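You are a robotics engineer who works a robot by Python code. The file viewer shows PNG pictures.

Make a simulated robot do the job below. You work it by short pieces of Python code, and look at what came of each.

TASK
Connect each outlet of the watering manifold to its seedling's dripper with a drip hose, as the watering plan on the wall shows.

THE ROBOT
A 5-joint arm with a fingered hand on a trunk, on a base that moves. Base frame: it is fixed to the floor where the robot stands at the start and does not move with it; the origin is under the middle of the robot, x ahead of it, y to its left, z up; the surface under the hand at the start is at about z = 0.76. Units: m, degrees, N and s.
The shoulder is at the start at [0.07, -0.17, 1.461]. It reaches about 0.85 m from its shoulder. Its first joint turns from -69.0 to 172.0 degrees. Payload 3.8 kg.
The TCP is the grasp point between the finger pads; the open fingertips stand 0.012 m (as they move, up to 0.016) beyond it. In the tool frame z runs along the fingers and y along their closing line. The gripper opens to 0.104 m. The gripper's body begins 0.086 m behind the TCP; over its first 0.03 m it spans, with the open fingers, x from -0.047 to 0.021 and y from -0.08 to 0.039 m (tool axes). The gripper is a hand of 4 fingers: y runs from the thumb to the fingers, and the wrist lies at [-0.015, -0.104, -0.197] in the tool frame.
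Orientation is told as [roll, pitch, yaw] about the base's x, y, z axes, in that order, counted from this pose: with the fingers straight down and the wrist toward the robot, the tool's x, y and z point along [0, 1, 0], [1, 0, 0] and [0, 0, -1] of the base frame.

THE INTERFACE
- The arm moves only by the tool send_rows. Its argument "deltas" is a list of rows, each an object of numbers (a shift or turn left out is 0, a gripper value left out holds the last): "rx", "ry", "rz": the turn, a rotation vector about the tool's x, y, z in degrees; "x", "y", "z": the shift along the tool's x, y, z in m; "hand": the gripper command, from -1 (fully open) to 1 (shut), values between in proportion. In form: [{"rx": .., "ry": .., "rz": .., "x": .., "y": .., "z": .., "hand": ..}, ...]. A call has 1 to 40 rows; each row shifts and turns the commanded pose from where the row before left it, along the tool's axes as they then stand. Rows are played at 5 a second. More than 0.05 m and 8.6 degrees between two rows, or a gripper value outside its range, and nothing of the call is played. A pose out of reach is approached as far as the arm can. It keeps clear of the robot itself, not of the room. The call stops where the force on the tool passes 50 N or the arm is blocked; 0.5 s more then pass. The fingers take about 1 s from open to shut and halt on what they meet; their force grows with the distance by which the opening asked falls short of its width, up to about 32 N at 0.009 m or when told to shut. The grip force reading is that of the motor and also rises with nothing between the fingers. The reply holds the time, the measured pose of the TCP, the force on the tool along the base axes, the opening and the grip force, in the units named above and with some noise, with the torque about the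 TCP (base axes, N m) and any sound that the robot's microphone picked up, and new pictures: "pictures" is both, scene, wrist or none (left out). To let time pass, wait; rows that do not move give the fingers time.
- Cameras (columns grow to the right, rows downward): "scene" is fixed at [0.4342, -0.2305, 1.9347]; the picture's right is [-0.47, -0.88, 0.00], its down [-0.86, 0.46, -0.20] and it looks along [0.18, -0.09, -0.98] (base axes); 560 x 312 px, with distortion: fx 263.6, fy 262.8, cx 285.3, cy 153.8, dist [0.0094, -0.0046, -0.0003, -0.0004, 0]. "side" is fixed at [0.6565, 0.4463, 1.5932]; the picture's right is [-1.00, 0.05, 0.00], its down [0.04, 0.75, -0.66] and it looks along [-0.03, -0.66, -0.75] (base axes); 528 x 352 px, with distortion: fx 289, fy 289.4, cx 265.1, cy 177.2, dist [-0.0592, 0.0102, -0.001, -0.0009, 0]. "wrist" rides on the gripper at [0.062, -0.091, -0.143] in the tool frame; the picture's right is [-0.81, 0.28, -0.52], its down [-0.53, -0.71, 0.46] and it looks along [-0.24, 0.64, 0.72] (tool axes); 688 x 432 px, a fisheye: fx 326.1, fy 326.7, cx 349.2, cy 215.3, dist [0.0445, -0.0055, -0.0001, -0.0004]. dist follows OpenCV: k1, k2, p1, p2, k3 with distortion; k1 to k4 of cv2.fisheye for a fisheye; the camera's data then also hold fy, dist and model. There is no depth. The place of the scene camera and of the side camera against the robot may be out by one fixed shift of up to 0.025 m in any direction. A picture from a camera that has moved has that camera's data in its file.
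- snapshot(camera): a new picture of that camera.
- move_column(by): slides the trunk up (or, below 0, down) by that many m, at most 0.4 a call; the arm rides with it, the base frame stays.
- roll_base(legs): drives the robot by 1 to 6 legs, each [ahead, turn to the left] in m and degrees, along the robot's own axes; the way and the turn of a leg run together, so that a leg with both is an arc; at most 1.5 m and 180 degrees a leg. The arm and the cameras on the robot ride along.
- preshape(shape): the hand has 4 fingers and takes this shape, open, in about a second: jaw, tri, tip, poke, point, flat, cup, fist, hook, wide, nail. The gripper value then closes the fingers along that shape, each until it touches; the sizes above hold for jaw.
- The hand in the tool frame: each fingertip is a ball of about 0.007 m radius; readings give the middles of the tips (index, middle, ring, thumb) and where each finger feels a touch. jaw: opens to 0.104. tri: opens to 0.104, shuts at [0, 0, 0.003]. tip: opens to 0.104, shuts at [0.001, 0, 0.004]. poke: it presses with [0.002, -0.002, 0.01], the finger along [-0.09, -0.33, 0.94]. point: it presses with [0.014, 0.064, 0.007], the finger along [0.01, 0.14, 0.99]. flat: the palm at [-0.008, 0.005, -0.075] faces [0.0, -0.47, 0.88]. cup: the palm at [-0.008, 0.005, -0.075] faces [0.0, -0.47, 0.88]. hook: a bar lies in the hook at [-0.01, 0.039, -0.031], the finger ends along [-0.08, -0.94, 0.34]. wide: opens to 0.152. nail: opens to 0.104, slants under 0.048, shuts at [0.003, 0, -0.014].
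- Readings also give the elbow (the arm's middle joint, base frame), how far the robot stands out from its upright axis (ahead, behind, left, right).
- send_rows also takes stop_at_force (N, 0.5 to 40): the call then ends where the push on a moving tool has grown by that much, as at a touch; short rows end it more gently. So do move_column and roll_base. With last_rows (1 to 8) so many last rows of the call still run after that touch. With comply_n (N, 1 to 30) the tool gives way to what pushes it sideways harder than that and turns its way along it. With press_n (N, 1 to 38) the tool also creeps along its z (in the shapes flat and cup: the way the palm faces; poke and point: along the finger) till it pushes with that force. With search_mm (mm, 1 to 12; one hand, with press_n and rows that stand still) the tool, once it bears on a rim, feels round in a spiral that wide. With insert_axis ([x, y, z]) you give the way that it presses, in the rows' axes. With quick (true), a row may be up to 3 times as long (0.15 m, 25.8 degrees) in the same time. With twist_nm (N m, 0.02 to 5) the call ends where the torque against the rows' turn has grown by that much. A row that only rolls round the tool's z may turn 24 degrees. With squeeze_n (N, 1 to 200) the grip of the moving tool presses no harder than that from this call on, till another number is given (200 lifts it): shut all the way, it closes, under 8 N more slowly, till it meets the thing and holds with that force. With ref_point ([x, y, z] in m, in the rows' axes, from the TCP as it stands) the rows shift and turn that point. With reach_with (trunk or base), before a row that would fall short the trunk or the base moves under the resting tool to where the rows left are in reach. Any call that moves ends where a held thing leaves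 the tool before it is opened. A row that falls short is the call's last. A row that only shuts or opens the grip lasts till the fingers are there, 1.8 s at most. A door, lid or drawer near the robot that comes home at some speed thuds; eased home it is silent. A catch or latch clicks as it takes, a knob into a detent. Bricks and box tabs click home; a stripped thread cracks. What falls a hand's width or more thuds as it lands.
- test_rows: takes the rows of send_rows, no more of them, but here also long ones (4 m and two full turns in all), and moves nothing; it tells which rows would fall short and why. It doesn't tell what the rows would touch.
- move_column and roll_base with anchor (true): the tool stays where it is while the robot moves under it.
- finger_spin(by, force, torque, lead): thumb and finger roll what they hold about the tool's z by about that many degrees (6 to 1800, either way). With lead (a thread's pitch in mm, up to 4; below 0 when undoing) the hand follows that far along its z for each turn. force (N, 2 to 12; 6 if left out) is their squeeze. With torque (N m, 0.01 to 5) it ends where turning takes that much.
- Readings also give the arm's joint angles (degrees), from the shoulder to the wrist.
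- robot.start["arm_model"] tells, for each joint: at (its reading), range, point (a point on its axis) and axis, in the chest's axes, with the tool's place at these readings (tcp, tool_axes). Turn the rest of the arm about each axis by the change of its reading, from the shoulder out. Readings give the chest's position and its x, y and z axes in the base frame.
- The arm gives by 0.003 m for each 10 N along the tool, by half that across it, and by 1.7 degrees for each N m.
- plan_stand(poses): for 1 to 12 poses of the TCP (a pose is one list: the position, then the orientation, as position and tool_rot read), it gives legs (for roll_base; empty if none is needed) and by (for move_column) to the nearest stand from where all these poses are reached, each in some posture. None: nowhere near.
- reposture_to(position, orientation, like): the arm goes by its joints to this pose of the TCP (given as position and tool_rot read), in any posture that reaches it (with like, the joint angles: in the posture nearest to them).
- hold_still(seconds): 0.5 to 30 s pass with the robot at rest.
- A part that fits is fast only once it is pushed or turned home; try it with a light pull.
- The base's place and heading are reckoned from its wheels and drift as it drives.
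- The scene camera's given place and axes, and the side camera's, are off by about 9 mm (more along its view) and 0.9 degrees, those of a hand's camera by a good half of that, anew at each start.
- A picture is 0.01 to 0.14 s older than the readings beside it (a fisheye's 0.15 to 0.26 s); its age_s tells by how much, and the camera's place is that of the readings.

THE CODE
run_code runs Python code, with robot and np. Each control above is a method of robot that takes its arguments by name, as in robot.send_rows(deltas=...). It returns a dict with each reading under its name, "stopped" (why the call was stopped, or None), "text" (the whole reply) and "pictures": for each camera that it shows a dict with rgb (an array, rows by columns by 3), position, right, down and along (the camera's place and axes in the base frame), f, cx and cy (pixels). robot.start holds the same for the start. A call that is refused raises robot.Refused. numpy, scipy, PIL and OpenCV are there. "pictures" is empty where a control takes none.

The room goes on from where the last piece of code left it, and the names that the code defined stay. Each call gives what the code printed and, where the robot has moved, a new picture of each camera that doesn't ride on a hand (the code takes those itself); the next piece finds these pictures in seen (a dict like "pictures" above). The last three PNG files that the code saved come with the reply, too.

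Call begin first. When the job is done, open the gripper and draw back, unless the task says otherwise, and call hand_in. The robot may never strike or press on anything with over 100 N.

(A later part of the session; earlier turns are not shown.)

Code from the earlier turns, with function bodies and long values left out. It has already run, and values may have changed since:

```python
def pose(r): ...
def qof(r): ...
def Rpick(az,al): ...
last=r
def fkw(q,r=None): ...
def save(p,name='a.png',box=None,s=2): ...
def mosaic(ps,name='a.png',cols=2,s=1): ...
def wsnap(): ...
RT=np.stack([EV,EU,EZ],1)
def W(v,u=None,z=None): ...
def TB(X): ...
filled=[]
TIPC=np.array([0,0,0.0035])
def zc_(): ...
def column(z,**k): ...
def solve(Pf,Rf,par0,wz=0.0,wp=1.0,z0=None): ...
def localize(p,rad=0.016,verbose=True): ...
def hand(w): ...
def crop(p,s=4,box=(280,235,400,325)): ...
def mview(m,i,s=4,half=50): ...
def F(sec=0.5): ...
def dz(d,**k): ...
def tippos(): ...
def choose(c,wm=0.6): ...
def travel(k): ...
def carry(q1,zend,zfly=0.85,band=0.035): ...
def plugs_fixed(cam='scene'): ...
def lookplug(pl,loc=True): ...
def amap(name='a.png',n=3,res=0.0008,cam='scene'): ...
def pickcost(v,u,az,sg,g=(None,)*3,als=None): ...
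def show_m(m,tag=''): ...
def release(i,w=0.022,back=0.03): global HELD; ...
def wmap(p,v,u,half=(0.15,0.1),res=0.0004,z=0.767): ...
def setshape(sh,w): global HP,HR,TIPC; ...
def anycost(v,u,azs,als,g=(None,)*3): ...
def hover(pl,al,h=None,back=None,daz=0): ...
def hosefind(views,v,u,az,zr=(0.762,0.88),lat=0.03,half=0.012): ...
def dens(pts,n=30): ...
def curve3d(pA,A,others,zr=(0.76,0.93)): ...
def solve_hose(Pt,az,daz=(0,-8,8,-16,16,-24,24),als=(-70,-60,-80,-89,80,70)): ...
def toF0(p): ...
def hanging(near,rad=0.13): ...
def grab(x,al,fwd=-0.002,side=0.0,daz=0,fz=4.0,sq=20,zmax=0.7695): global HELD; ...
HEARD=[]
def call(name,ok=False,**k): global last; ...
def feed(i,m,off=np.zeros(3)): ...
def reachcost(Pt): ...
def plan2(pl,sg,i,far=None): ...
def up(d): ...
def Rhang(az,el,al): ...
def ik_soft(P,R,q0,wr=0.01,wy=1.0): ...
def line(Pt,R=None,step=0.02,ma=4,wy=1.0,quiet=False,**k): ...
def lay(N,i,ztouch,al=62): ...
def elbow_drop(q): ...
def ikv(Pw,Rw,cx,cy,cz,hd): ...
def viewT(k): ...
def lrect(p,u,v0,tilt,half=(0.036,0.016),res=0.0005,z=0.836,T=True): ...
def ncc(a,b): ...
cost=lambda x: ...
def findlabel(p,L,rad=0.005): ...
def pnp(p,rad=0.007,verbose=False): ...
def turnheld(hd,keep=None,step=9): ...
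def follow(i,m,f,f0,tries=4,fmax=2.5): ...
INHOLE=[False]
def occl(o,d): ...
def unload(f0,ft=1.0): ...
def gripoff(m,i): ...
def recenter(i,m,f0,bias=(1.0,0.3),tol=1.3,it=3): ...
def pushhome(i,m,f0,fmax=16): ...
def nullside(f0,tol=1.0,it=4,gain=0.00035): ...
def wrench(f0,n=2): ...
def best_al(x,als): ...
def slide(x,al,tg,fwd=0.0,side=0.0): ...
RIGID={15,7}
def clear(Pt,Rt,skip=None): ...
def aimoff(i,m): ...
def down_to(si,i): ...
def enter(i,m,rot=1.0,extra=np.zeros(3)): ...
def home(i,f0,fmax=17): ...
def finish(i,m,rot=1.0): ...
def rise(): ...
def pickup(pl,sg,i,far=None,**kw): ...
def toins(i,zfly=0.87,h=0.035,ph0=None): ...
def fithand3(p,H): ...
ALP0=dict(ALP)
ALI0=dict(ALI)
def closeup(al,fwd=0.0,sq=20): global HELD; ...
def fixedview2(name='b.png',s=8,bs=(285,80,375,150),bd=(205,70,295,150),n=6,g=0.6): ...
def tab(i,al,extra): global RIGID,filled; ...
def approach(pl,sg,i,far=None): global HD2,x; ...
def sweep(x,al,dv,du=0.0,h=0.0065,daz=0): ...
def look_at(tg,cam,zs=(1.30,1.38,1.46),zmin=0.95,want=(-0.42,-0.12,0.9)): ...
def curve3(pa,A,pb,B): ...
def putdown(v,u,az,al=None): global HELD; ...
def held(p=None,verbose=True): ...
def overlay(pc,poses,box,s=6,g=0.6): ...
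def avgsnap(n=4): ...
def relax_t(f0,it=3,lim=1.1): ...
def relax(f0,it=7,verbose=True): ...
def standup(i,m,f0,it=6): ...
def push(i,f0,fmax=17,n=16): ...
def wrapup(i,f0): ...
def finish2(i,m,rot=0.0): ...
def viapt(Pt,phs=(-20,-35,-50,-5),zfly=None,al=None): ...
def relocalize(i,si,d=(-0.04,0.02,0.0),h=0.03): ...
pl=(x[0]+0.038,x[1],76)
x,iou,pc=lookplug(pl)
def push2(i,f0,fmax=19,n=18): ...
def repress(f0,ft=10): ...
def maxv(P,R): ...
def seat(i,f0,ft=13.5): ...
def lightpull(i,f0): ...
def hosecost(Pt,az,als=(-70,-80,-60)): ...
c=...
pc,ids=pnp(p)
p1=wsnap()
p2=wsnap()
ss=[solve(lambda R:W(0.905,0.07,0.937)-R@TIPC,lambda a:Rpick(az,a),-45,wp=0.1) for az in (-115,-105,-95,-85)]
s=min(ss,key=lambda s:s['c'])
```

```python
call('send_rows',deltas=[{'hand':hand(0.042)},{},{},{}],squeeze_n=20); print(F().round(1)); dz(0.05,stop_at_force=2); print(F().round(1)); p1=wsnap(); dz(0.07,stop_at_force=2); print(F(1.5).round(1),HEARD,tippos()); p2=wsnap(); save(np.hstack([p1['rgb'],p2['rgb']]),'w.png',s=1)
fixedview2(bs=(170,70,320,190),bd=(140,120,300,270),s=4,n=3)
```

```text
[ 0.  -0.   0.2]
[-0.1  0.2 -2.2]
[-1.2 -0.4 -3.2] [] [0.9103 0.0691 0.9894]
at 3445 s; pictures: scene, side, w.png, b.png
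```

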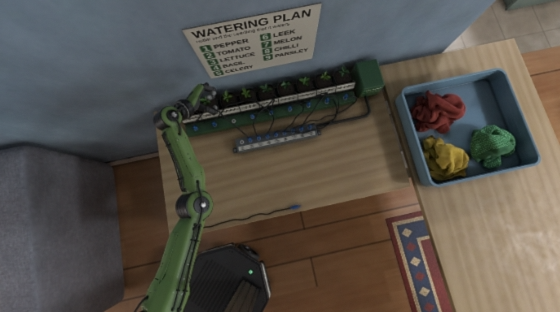

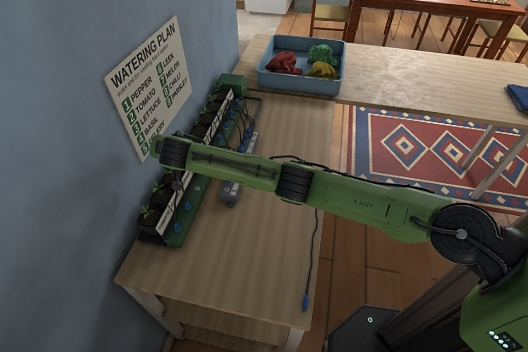

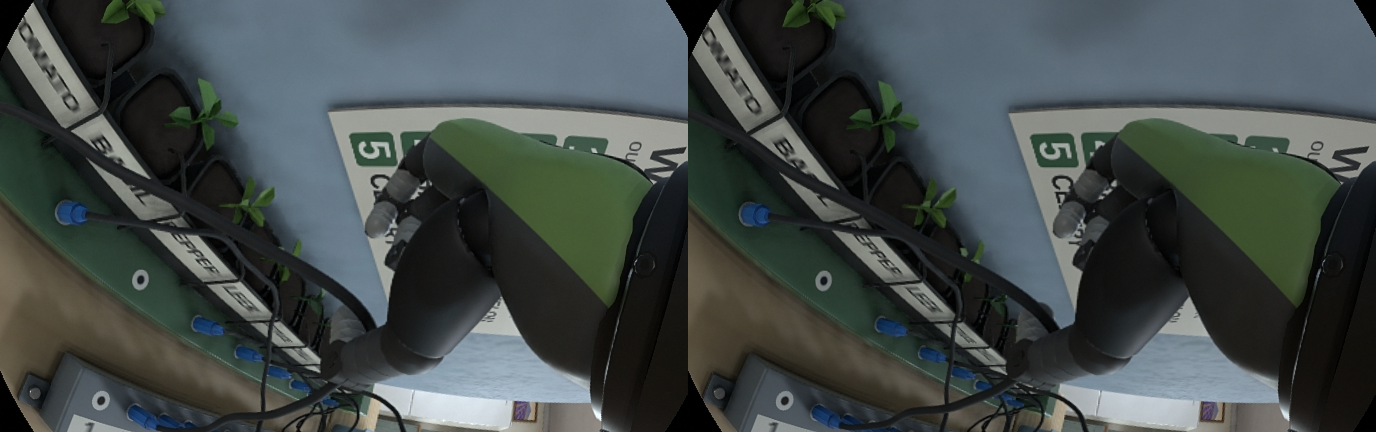

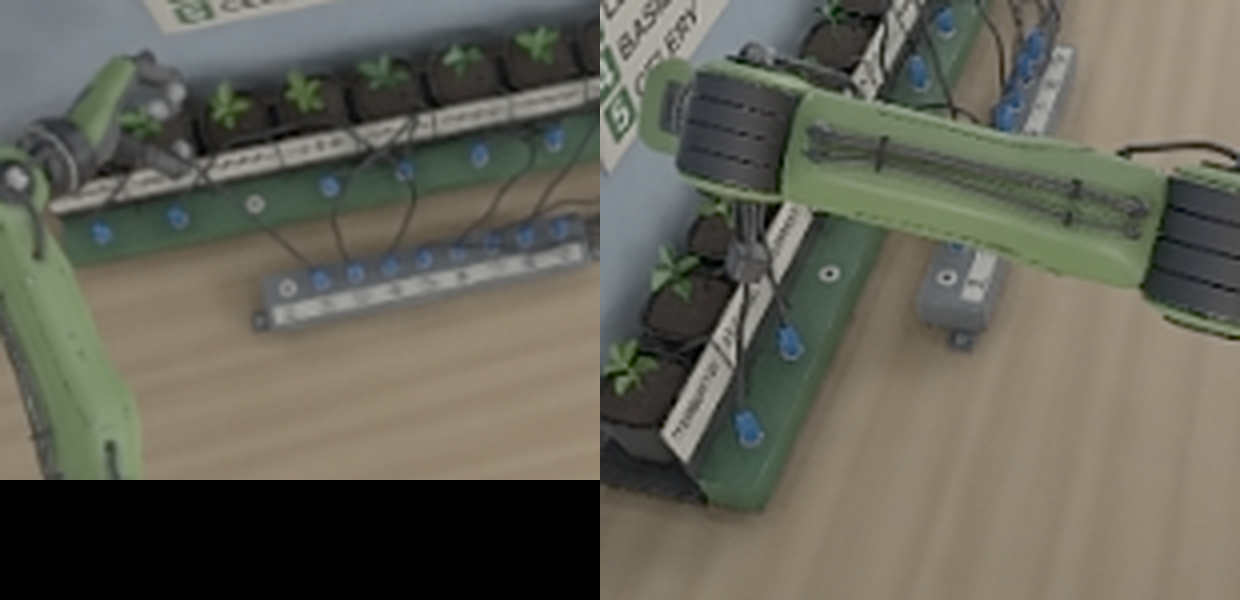

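```python
dz(-0.04,stop_at_force=4); print(F().round(1),tippos(),HEARD)
t=tippos(); line(t+[-0.015,0,0],step=0.005,wy=0.3,stop_at_force=3)
call('send_rows',deltas=[{'hand':hand(0.06)},{},{'hand':hand(0.075)},{},{}],stop_at_force=4); print(F().round(1),last['fingertips'],maxv(*pose(last))); p1=wsnap(); save(p1,'w.png',s=1)
```

```text
[-0.4  0.2  0.3] [0.9093 0.0677 0.9519] []
at [0.895 0.068 0.951] q [ 38.  66.  53. -79.   2.] ang err 4
[ 0.  -0.2 -0.1] [[-0.0001, 0.0456, 0.0047], [-0.0091, -0.0042, -0.0472], [-0.0253, -0.0067, -0.0559], [-0.0001, -0.0449, 0.0035]] 0.952
at 3453 s; pictures: scene, side, w.png
```

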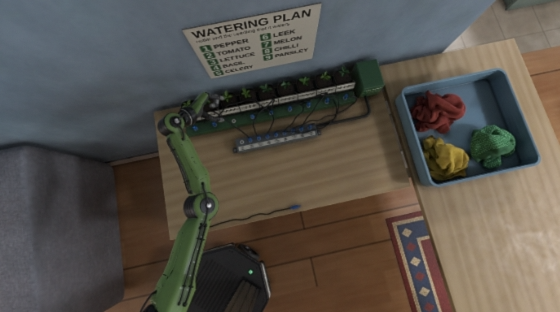

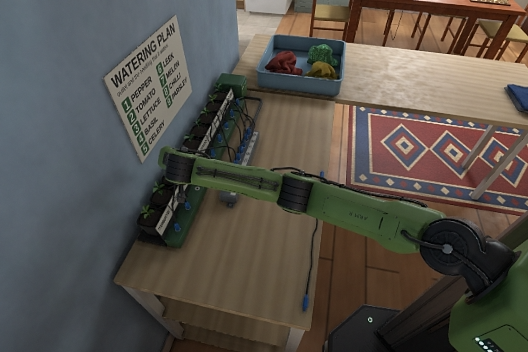

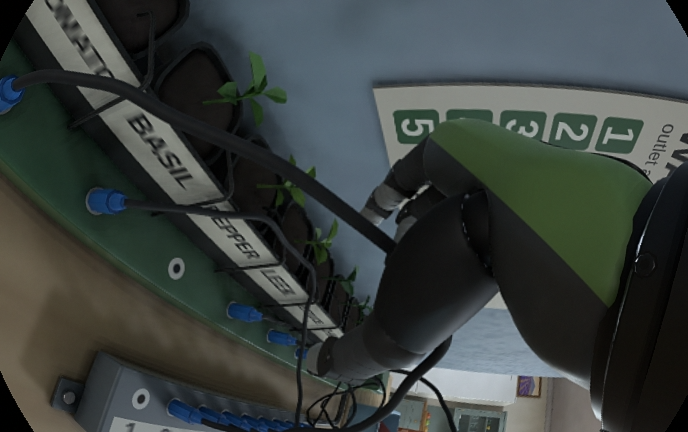

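```python
f0=F(); ims=[]
for k in range(4):
    dz(0.025,stop_at_force=1.5); f=F()-f0; print(f.round(1),tippos().round(3)); ims.append(wsnap()['rgb'])
    if np.linalg.norm(f)>1.2: break
mosaic(ims,'w.png',cols=2,s=1); print(HEARD); fixedview2(bs=(170,70,320,190),bd=(140,120,300,270),s=4,n=3)
```

```text
[ 0.1 -0.5  0.2] [0.893 0.067 0.975]
[ 0.1  0.1 -1.2] [0.895 0.069 0.994]
[]
at 3459 s; pictures: scene, side, w.png, b.png
```

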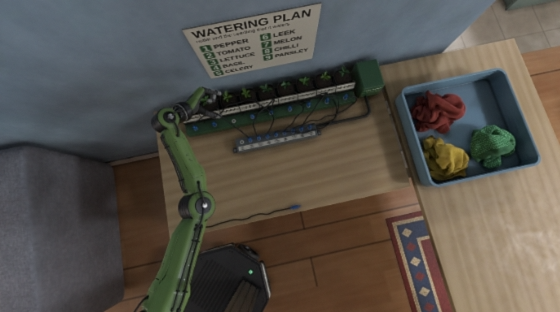

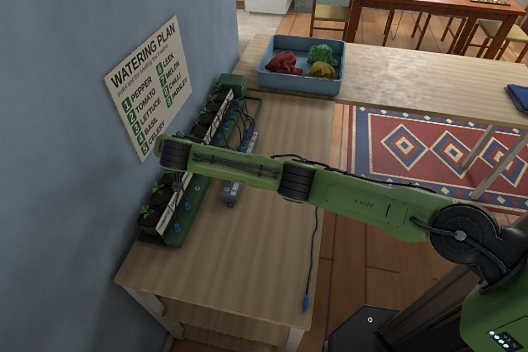

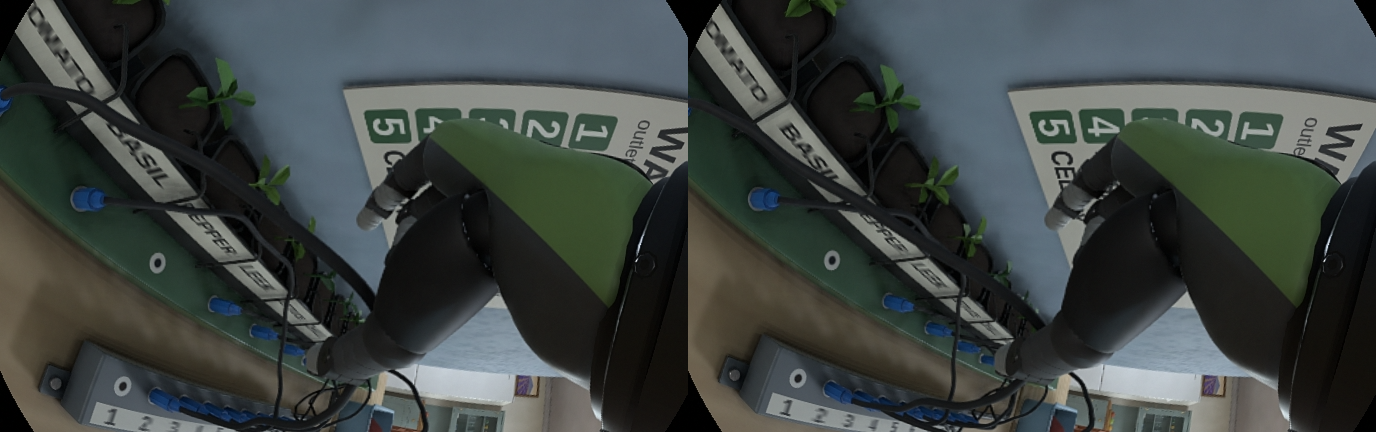

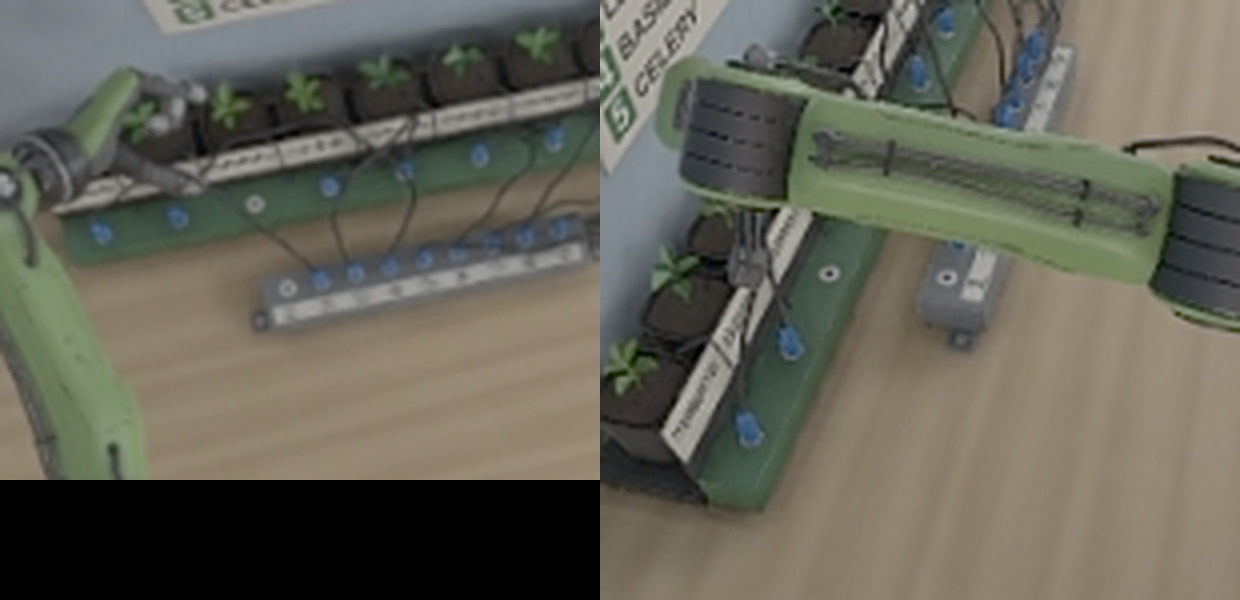

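```python
dz(-0.018,stop_at_force=4); P,R=pose(last); print('thumb',TB(P+R@np.array(last['fingertips'][3])).round(3),'index',TB(P+R@np.array(last['fingertips'][0])).round(3),'z',(RT.T@R)[:,2].round(2))
f0=F(); ims=[]
for k in range(4):
    t=tippos(); line(t+[-0.006,0.022,0.003],step=0.005,wy=0.5,stop_at_force=2,quiet=True); f=F()-f0; print(f.round(1),tippos().round(3),maxv(*pose(last))); ims.append(wsnap()['rgb'])
    if np.linalg.norm(f)>1.5: break
mosaic(ims,'w.png',cols=2,s=1); print(HEARD); fixedview2(bs=(170,70,320,190),bd=(140,120,300,270),s=4,n=3)
```

```text
thumb [0.848 0.062 0.967] index [0.938 0.047 0.965] z [-0.11 -0.7  -0.7 ]
[ 0.7 -0.1 -0.4] [0.888 0.092 0.98 ] 0.945
[ 0.5 -0.1 -0.1] [0.882 0.112 0.984] 0.94
[ 1.2  0.2 -0.4] [0.876 0.135 0.986] 0.933
[ 0.6  0.1 -0.3] [0.869 0.157 0.989] 0.925
[]
at 3469 s; pictures: scene, side, w.png, b.png
```

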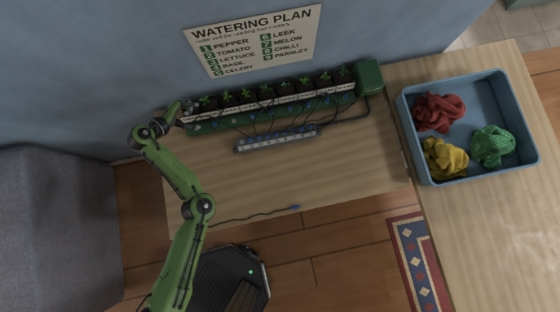

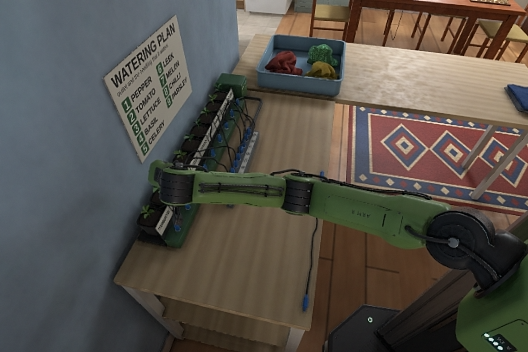

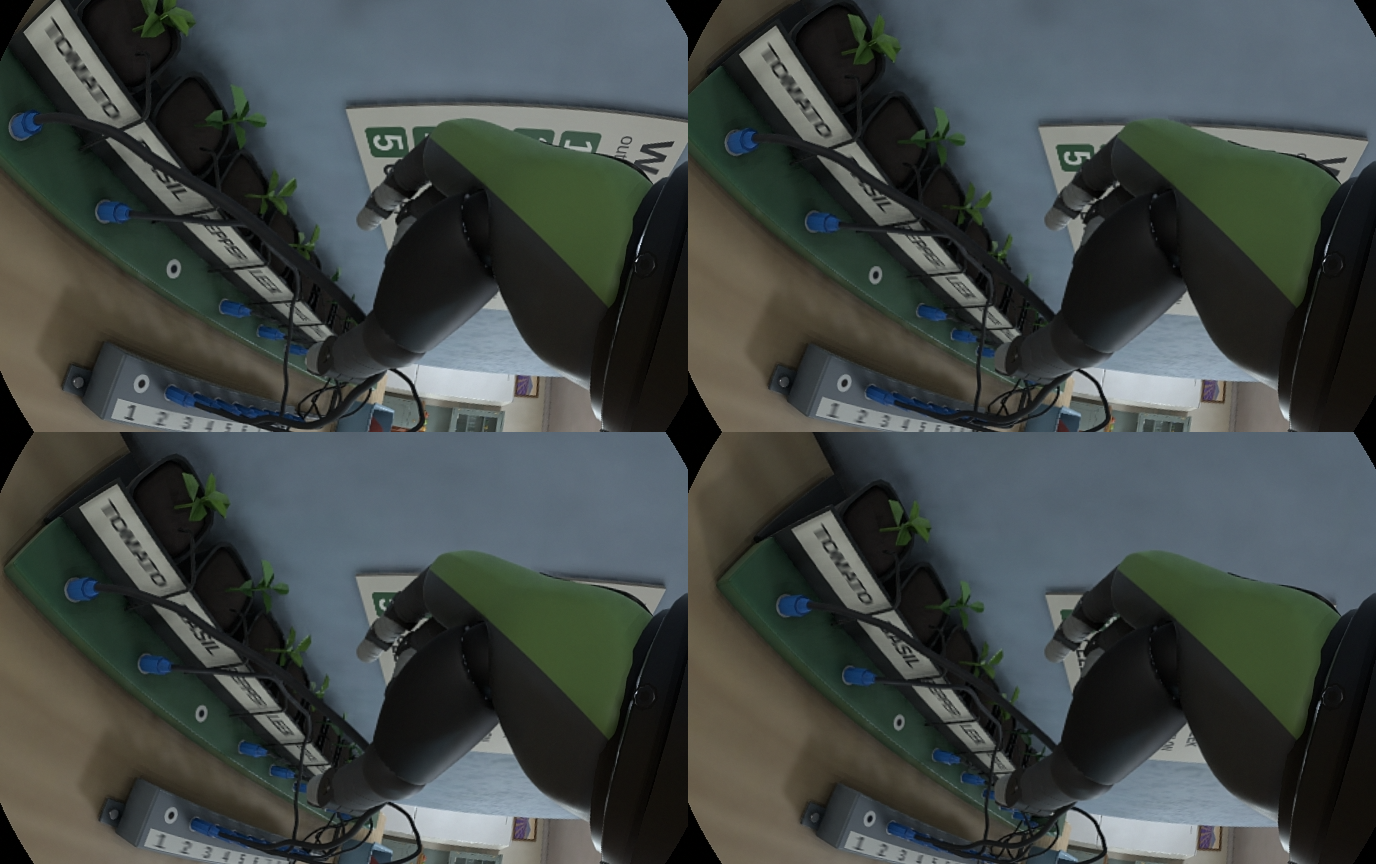

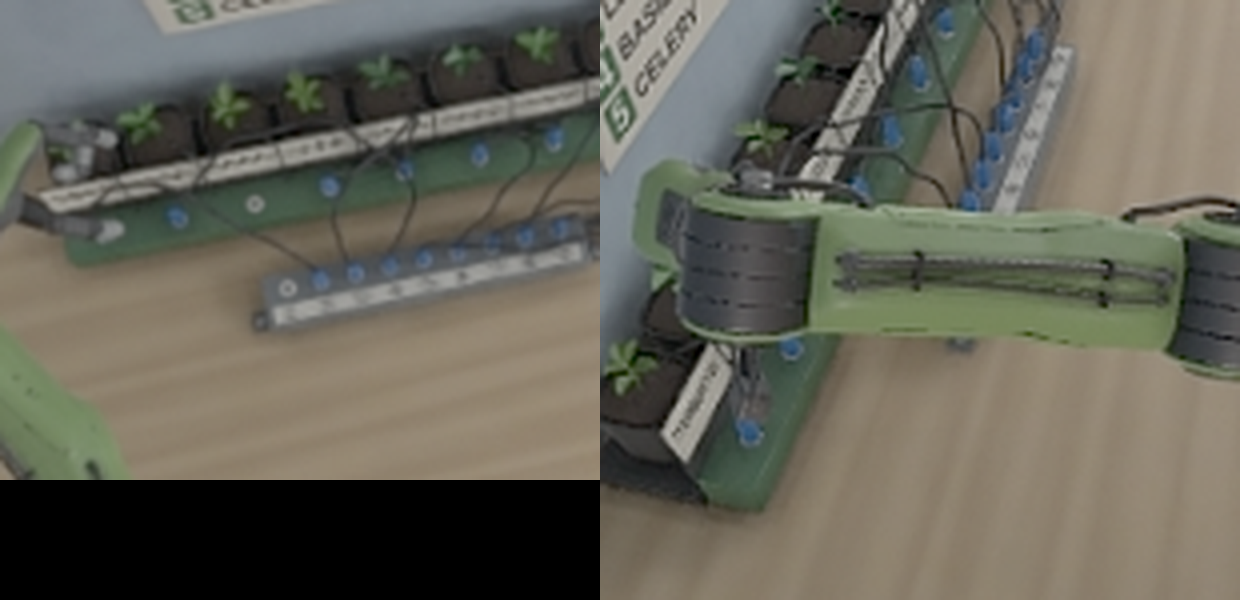

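```python
f0=F()
for k in range(3):
    dz(0.03,stop_at_force=1.5); f=F()-f0; print(f.round(1),tippos().round(3))
    if np.linalg.norm(f)>1.2: break
F(2.0); save(wsnap(),'w.png',s=1); print(HEARD); fixedview2(bs=(170,70,320,190),bd=(140,120,300,270),s=4,n=3)
```

```text
[ 0.1 -0.4  0.6] [0.87  0.157 1.02 ]
[-0.  -0.5  0.2] [0.869 0.157 1.05 ]
[ 0.2 -0.3  0.5] [0.87  0.156 1.078]
[]
at 3480 s; pictures: scene, side, w.png, b.png
```

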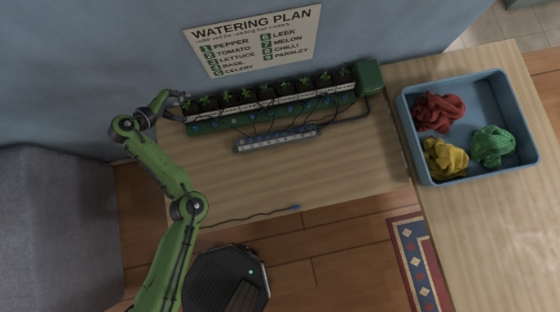

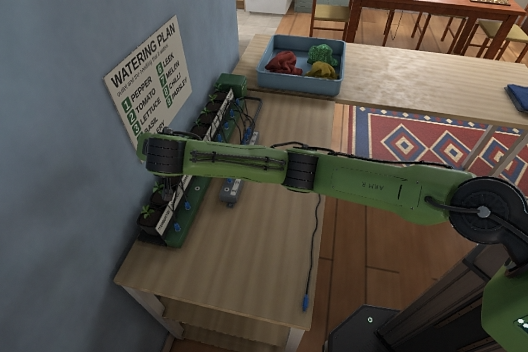

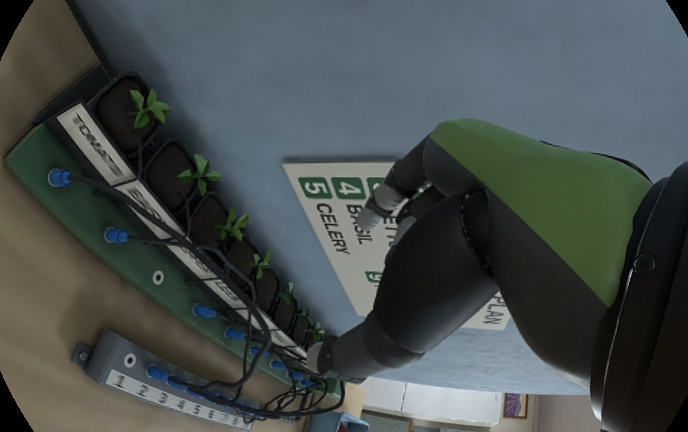

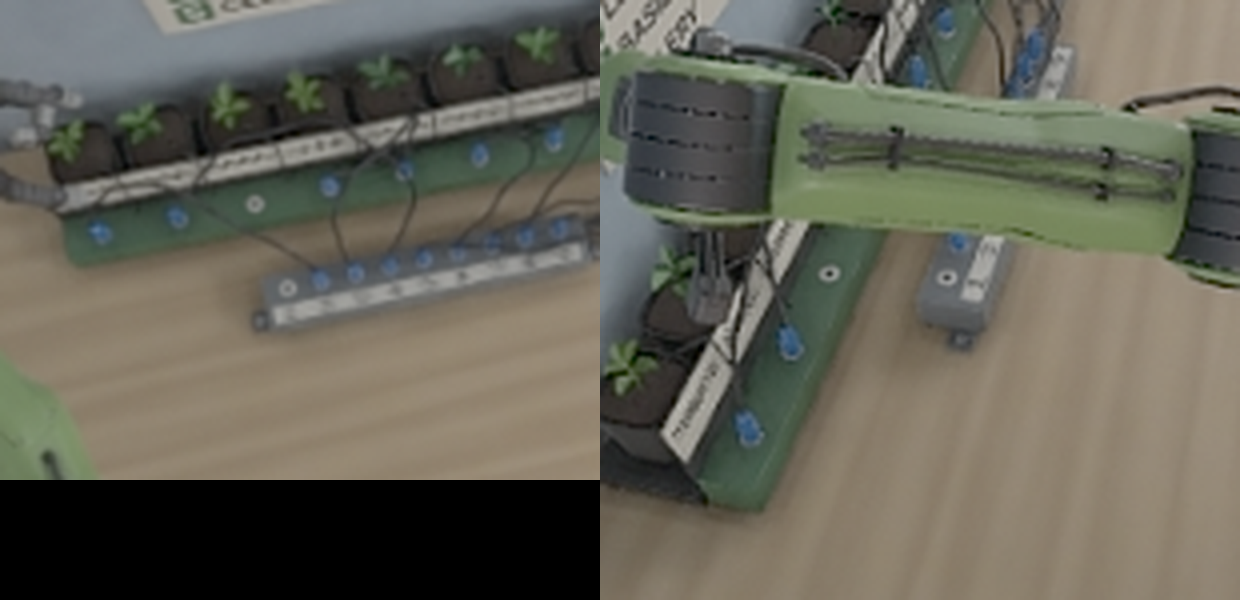

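```python
line([0.70,0.20,1.08],step=0.015,wy=0.2,stop_at_force=4); setshape('nail',0.024)
ALP=dict(ALP0); ALI=dict(ALI0)
c=pickcost(0.461,-0.144,-90,-1,als=(-46,))[0]+pickcost(0.50,-0.146,-78,-1,als=(-46,))[0]+pickcost(0.61,-0.30,-85,-1,als=(-46,))[0]; print(c.min())
k=choose(c); travel(k); pl=(0.461,-0.144,-90); s=hover(pl,-44); x,iou,pc=lookplug(pl); save(pc,'w.png',s=0.8); save(wmap(pc,x[0],x[1],half=(0.1,0.07),res=0.0003),'a.png',s=1)
```

```text
Traceback (most recent call last):
  File "code247", line 2, in <module>
    line([0.70,0.20,1.08],step=0.015,wy=0.2,stop_at_force=4); setshape('nail',0.024)
    ~~~~^^^^^^^^^^^^^^^^^^^^^^^^^^^^^^^^^^^^^^^^^^^^^^^^^^^^
  File "code85", line 13, in line
    if e>0.006: raise Halt('line out of reach')
                ^^^^^^^^^^^^^^^^^^^^^^^^^^^^^^^
Halt: line out of reach
at 3480 s; pictures: none, as the robot has not moved
```

```python
print(zc_(),qof(last),last['elbow']); column(1.42); print(tippos())
line([0.68,0.20,1.06],Rpick(-90,-45),step=0.015,wy=0.2,stop_at_force=4); setshape('nail',0.024)
ALP=dict(ALP0); ALI=dict(ALI0)
c=pickcost(0.461,-0.144,-90,-1,als=(-46,))[0]+pickcost(0.50,-0.146,-78,-1,als=(-46,))[0]+pickcost(0.61,-0.30,-85,-1,als=(-46,))[0]; print(c.min())
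k=choose(c); travel(k); pl=(0.461,-0.144,-90); s=hover(pl,-44); x,iou,pc=lookplug(pl); save(pc,'w.png',s=0.8); save(wmap(pc,x[0],x[1],half=(0.1,0.07),res=0.0003),'a.png',s=1)
```

```text
1.2309 [ 33.8  63.1  71.3 -93.    4.3] [0.5577, 0.0421, 1.1203]
[0.8698 0.156  1.2656]
at [0.678 0.203 1.064] q [-24.  63. 113. -97.  49.] ang err 7
0.4326726259917023
stand -0.10 0.15 32 cost 0.66 1.12
base [-0.1014  0.1426 31.9514]
loc: no rings
plug [  0.4563  -0.1468 -90.2957] iou 0.92 rings 0
at 3505 s; pictures: scene, side, w.png, a.png
```

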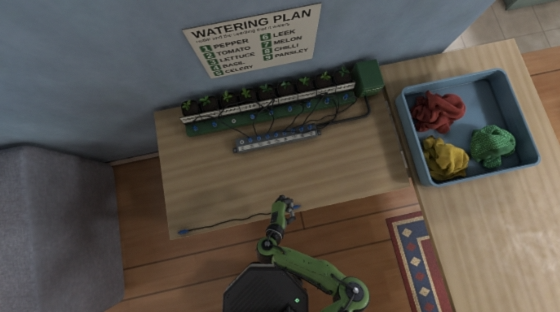

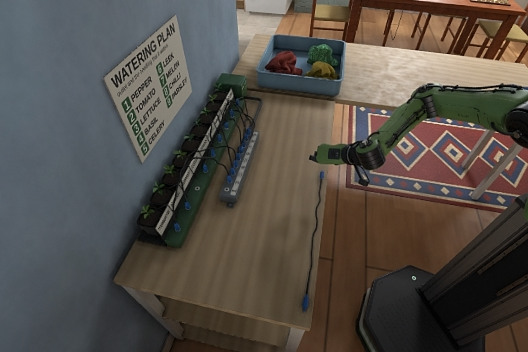

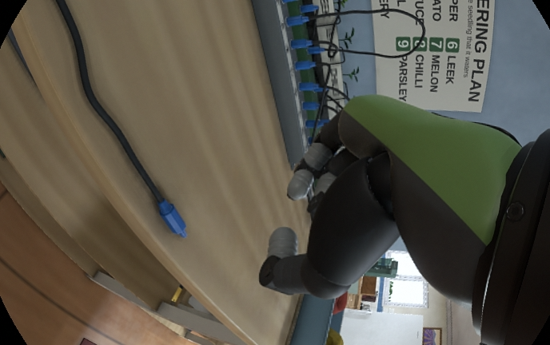

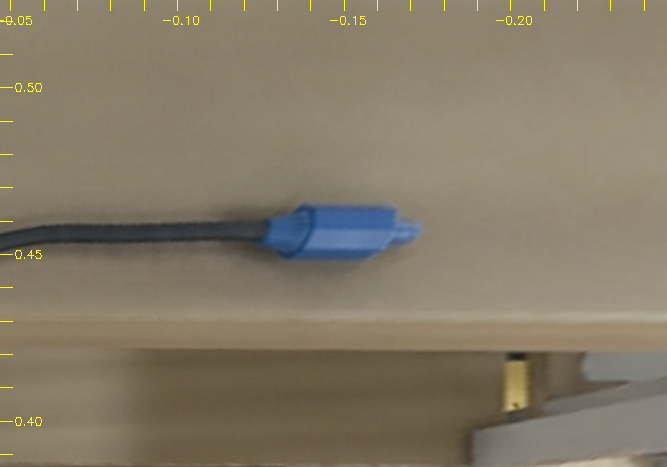

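```python
sweep(x,-46,0.04)
pl=(x[0]+0.03,x[1],-78)
s=hover(pl,-44); x,iou,pc=lookplug(pl); save(wmap(pc,x[0],x[1],half=(0.1,0.07),res=0.0003),'b.png',s=1)
assert iou>0.8 and x[0]>0.475
grab(x,-46,fwd=0.0,sq=20,zmax=0.770)
dz(0.02); line([0.62,-0.19,0.80],step=0.012,wy=0.3,stop_at_force=4)
putdown(0.62,-0.315,-85); rise(); im=amap(); print(plugs_fixed().round(3))
```

```text
sweep from [ 0.4562 -0.1462  0.7729] [ 0.5 -0.4 -0.1]
at [ 0.495 -0.145  0.774] q [-17.  58. 108. -85.  38.] ang err 1
loc: no rings
plug [  0.485   -0.1454 -77.9881] iou 0.91 rings 0
al -45.0 err (array([-0.7,  1.4, -0.7]), array([0., 0., 0.])) tip z 0.7683 F [-0.8 -0.4  4.4] touch [[0.0071, 0.0149, -0.0073], None, None, [0.007, -0.0151, -0.0083]]
tips [0.003, 0.0104, -0.0132] [0.0024, -0.0136, -0.015] touch [[0.0006, 0.0065, -0.0113], None, None, [0.0005, -0.0075, -0.011]]
held s 1.3 y -1.6 out 1.0 al -44.8 iou 0.92
at [ 0.62  -0.191  0.802] q [  3.  53.  78. -61.  15.] ang err 4
{'c': np.float64(0.284), 'q': array([  7.049,  54.237,  48.882, -37.293,  12.765]), 'z': np.float64(1.228), 'par': np.float64(-42.805)} 1.1757
[ 0.621  -0.3145  0.7737] [ 0.31 -1.13  2.57]
[[ 0.903  0.223]
 [ 0.902 -0.396]
 [ 0.902 -0.485]
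 [ 0.902 -0.308]
 [ 0.901 -0.042]
 [ 0.901 -0.218]
 [ 0.901  0.135]
 [ 0.499  0.152]]
at 3562 s; pictures: scene, side, b.png, a.png
```

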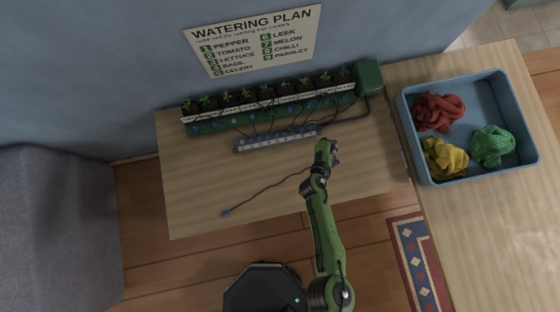

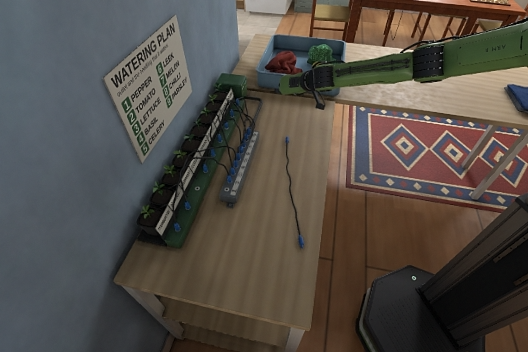

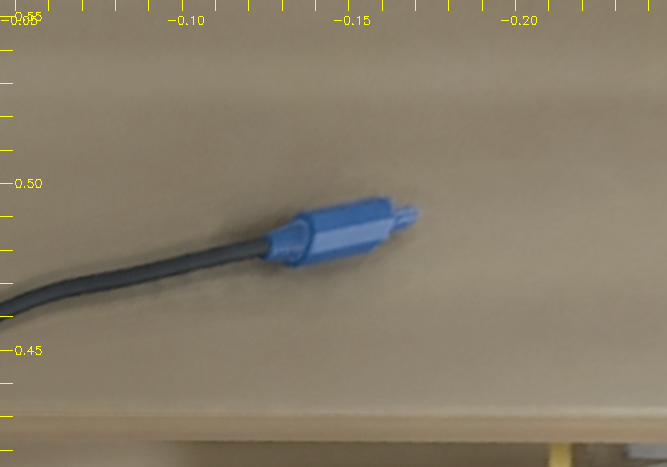

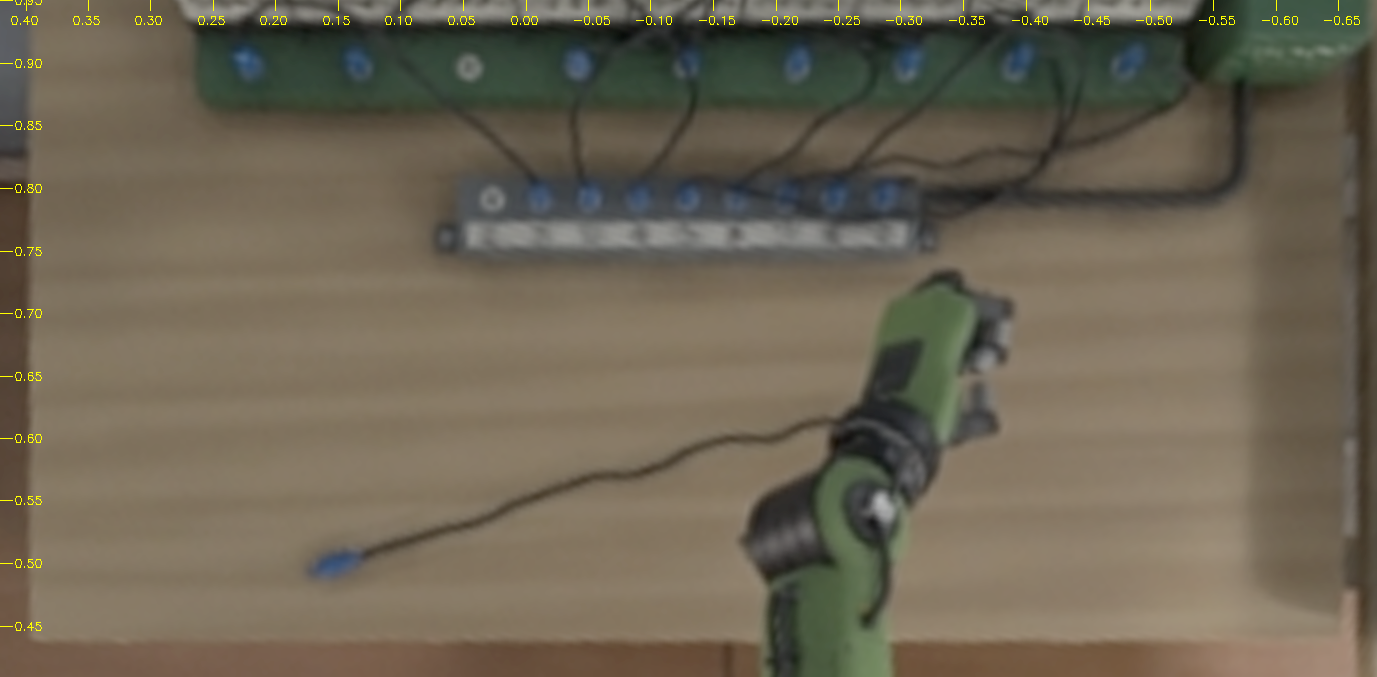

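```python
approach((0.499,0.152,106),1,0); grab(x,63,fwd=-0.003,sq=24,zmax=0.770); dz(0.04); line([0.66,0.10,0.84],step=0.015,ma=3,wy=0.15,stop_at_force=4); p=held(); localize(p)
si=toins(0,zfly=0.845); m=down_to(si,0); save(m['p'],'w.png',s=1); print(m['ids'],HEARD)
```

```text
clear [(-50, 11), (-40, 11), (-30, 11), (-20, 10), (-10, 10), (0, 10), (10, 8), (20, 3), (30, -3), (40, -10), (50, -14)] min 0.03 0.03 same 0.14 two 0.07
stand 0.02 -0.27 95 cost 0.14 0.55
base [ 0.0311 -0.2686 96.5514]
plug [  0.5025   0.1519 108.0113] iou 0.96 rings 1
al 63.0 err (array([-0.3, -1.6, -1.1]), array([-0. ,  0.1, -0. ])) tip z 0.7679 F [0.8 1.4 7.6] touch [[-0.0035, 0.0198, -0.0077], None, None, [-0.0018, -0.0221, -0.0082]]
tips [0.0052, 0.0099, -0.0134] [0.0036, -0.0128, -0.0151] touch [[0.0044, 0.0052, -0.0142], None, None, [0.0038, -0.0092, -0.0141]]
held s 2.0 y -2.0 out 1.0 al 60.2 iou 0.93
at [0.658 0.1   0.84 ] q [-47.  74.  86. -40. 157.] ang err 14
held s 2.7 y -1.7 out 1.0 al 65.8 iou 0.91
loc: no rings
ins {'c': np.float64(0.255), 'q': array([-23.375,  69.883,  73.052, -78.912,  38.871]), 'z': np.float64(1.196), 'ph': np.float64(-7.5), 'hard': np.float64(0.012), 'soft': np.float64(0.021)}
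held s 2.6 y -1.9 out 1.0 al 66.5 iou 0.93
 tip-socket [-2.3  0.4 35.5] tilt [ 2.3 -2.7] | s 2.6 y -1.9 out 1.0 al 66.5 iou 0.93 rings 4
[0, 'L9', 'L11', 'L11'] []
at 3628 s; pictures: scene, side, a.png, w.png
```

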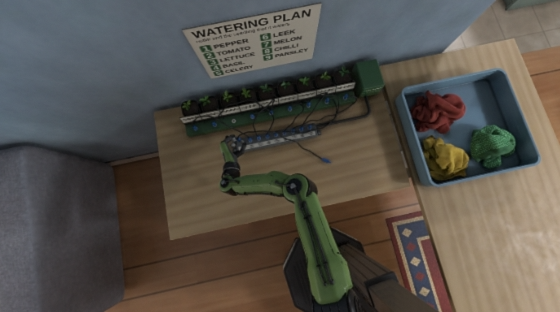

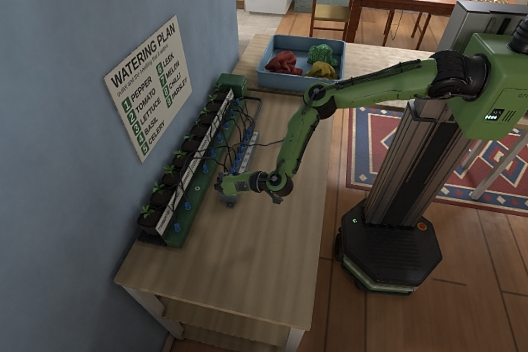

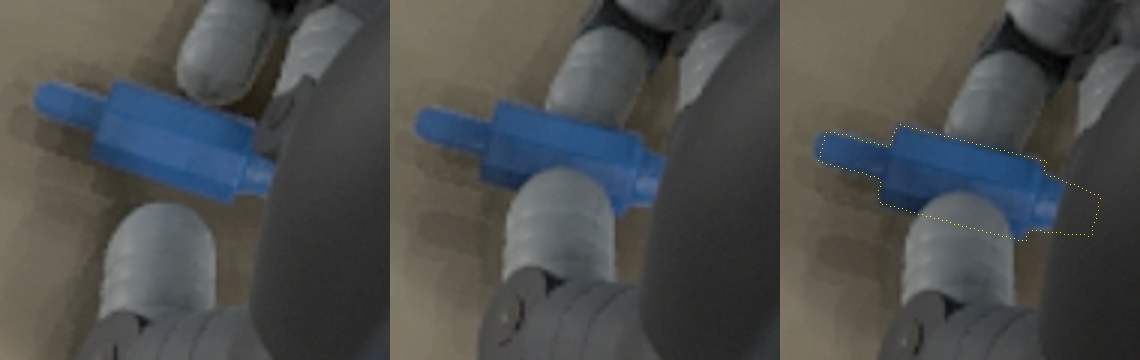

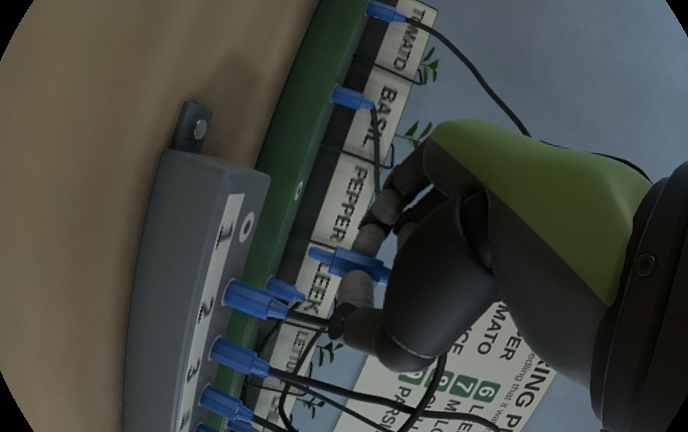

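```python
ent,m,f0=enter(0,m,0.0); print(ent); show_m(m,f'F {((F()-f0)@RT).round(1)}')
save(m['p'],'w.png',s=1.2)
```

```text
centered tip-socket [ 2.8 -0.9 14. ] tilt [ 1.5 -1.8] | s 2.7 y -2.2 out 1.0 al 67.7 iou 0.92 rings 2
centered tip-socket [ 1.3 -1.2  2.8] tilt [ 1.3 -1.6] | s 2.8 y -2.3 out 1.0 al 68.0 iou 0.92 rings 1
 1.8:(-0.1,0.3,-0.2) 0.8:(-0.0,0.2,0.2) -0.2:(-0.0,-0.0,0.1) -1.2:(0.5,0.0,-0.0) -2.2:(0.6,0.1,0.6) -3.2:(0.5,0.1,1.6) -4.2:(0.1,-0.5,1.4)
 tip-socket [ 2.4 -0.8 -3.6] tilt [ 1.6 -2.1] | s 2.4 y -2.3 out 1.0 al 67.4 iou 0.88 rings 1
True
F [-0.3 -0.4  0.8] tip-socket [ 2.4 -0.8 -3.6] tilt [ 1.6 -2.1] | s 2.4 y -2.3 out 1.0 al 67.4 iou 0.88 rings 1
at 3642 s; pictures: scene, side, w.png
```

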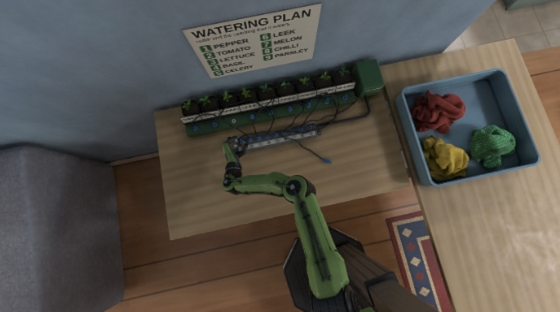

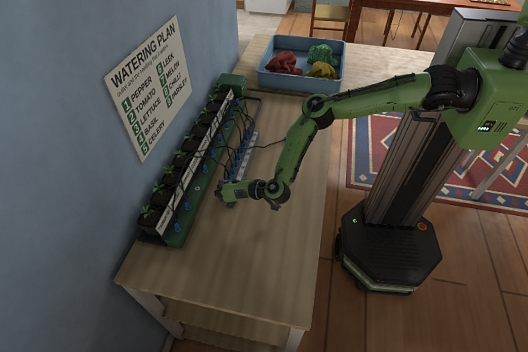

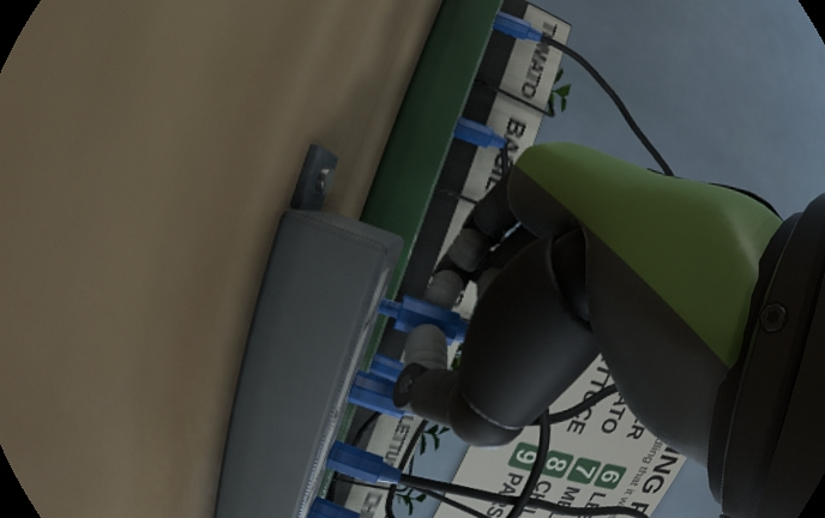

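```python
ok,m=push2(0,f0); print(ok,HEARD); save(mview(m,0),s=1)
```

```text
F [ 0.1 -0.6  2.8] M -0.01 grip [ 1.4  0.3 19.8] tip-socket [ 1.6 -0.  -4.2] tilt [ 0.3 -0.8] | s 2.4 y -2.5 out 1.0 al 69.1 iou 0.95 rings 1
F [-0.1 -0.7  3.3] M -0.00 grip [ 0.6 -0.  18. ] tip-socket [ 0.6 -0.1 -6. ] tilt [-0.1 -0.3] | s 2.4 y -2.6 out 1.0 al 69.8 iou 0.95 rings 1
F [-0.1 -0.9  4.4] M -0.01 grip [ 1.1  0.3 17.6] tip-socket [ 1.3 -0.1 -6.4] tilt [ 0.5 -0.9] | s 2.0 y -2.6 out 1.0 al 69.1 iou 0.95 rings 1
F [-0.2 -0.8  6.7] M -0.01 grip [ 0.9  0.4 17.2] tip-socket [ 1.2 -0.  -6.8] tilt [ 0.6 -1. ] | s 1.9 y -2.6 out 1.0 al 68.8 iou 0.95 rings 1
F [-0.2 -1.9  7.2] M 0.00 grip [-0.2  0.  16.1] tip-socket [ 0.5 -0.7 -7.9] tilt [ 1.6 -1.7] | s 1.7 y -2.6 out 1.0 al 67.7 iou 0.95 rings 1
F [ 0.9 -1.  10. ] M 0.00 grip [-0.3 -0.1 15.8] tip-socket [ 0.3 -0.6 -8.2] tilt [ 1.3 -1.2] | s 1.5 y -2.5 out 1.0 al 68.2 iou 0.95 rings 1
F [ 0.2 -0.9 11.8] M 0.08 grip [-0.2  0.3 15.7] tip-socket [ 0.5 -0.4 -8.2] tilt [ 1.8 -1.6] | s 1.1 y -2.6 out 1.0 al 67.6 iou 0.95 rings 1
F [ 1.1 -2.4 14.7] M 0.05 grip [-0.1  0.2 15.9] tip-socket [ 1.2 -1.  -8. ] tilt [ 3.1 -2.9] | s 0.9 y -2.3 out 1.0 al 66.0 iou 0.95 rings 1
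F [-1.1 -2.3 15.4] M 0.07 grip [ 0.1  0.7 15.8] tip-socket [ 1.5 -0.6 -8.2] tilt [ 3.2 -3.1] | s -0.2 y -2.6 out 1.0 al 65.5 iou 0.94 rings 1
SOUND heard: snap
F [-0.3 -0.4 13.5] M 0.08 grip [ 0.8 -0.4 12.3] tip-socket [  1.2  -0.6 -11.7] tilt [ 0.9 -0.7] | s -0.3 y -2.2 out 1.0 al 68.8 iou 0.92 rings 1
True ['heard: snap']
at 3656 s; pictures: scene, side, a.png
```

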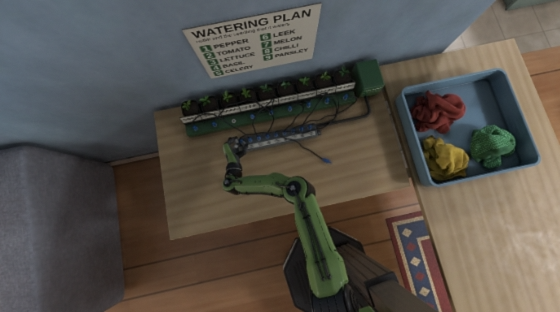

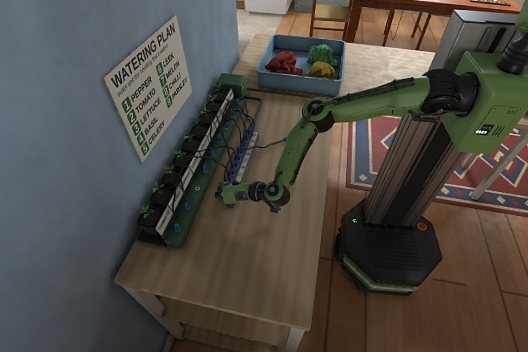

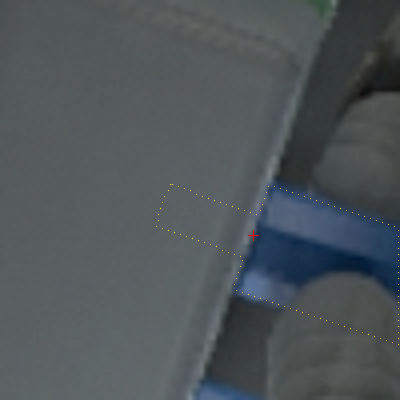

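```python
lightpull(0,f0); repress(f0); INHOLE[0]=False; save(wsnap(),'w2.png',s=1); release(0); RIGID.add(0); print(HEARD,tippos().round(3),filled); p=wsnap(); save(p,'w.png',s=1.2)
```

```text
pull [-0.1, -2.2] tip-socket [  0.8  -0.5 -11.9] tilt [-1.3  1.6] | s 0.9 y -1.9 out 1.0 al 72.1 iou 0.94 rings 1
repressed [ 2.1  2.3 10.8] []
[] [0.766 0.045 0.868] [15, 8, 7, 14, 6, 17, 5, 12, 4, 16, 3, 10, 2, 13, 1, 9, 0]
at 3679 s; pictures: scene, side, w2.png, w.png
```

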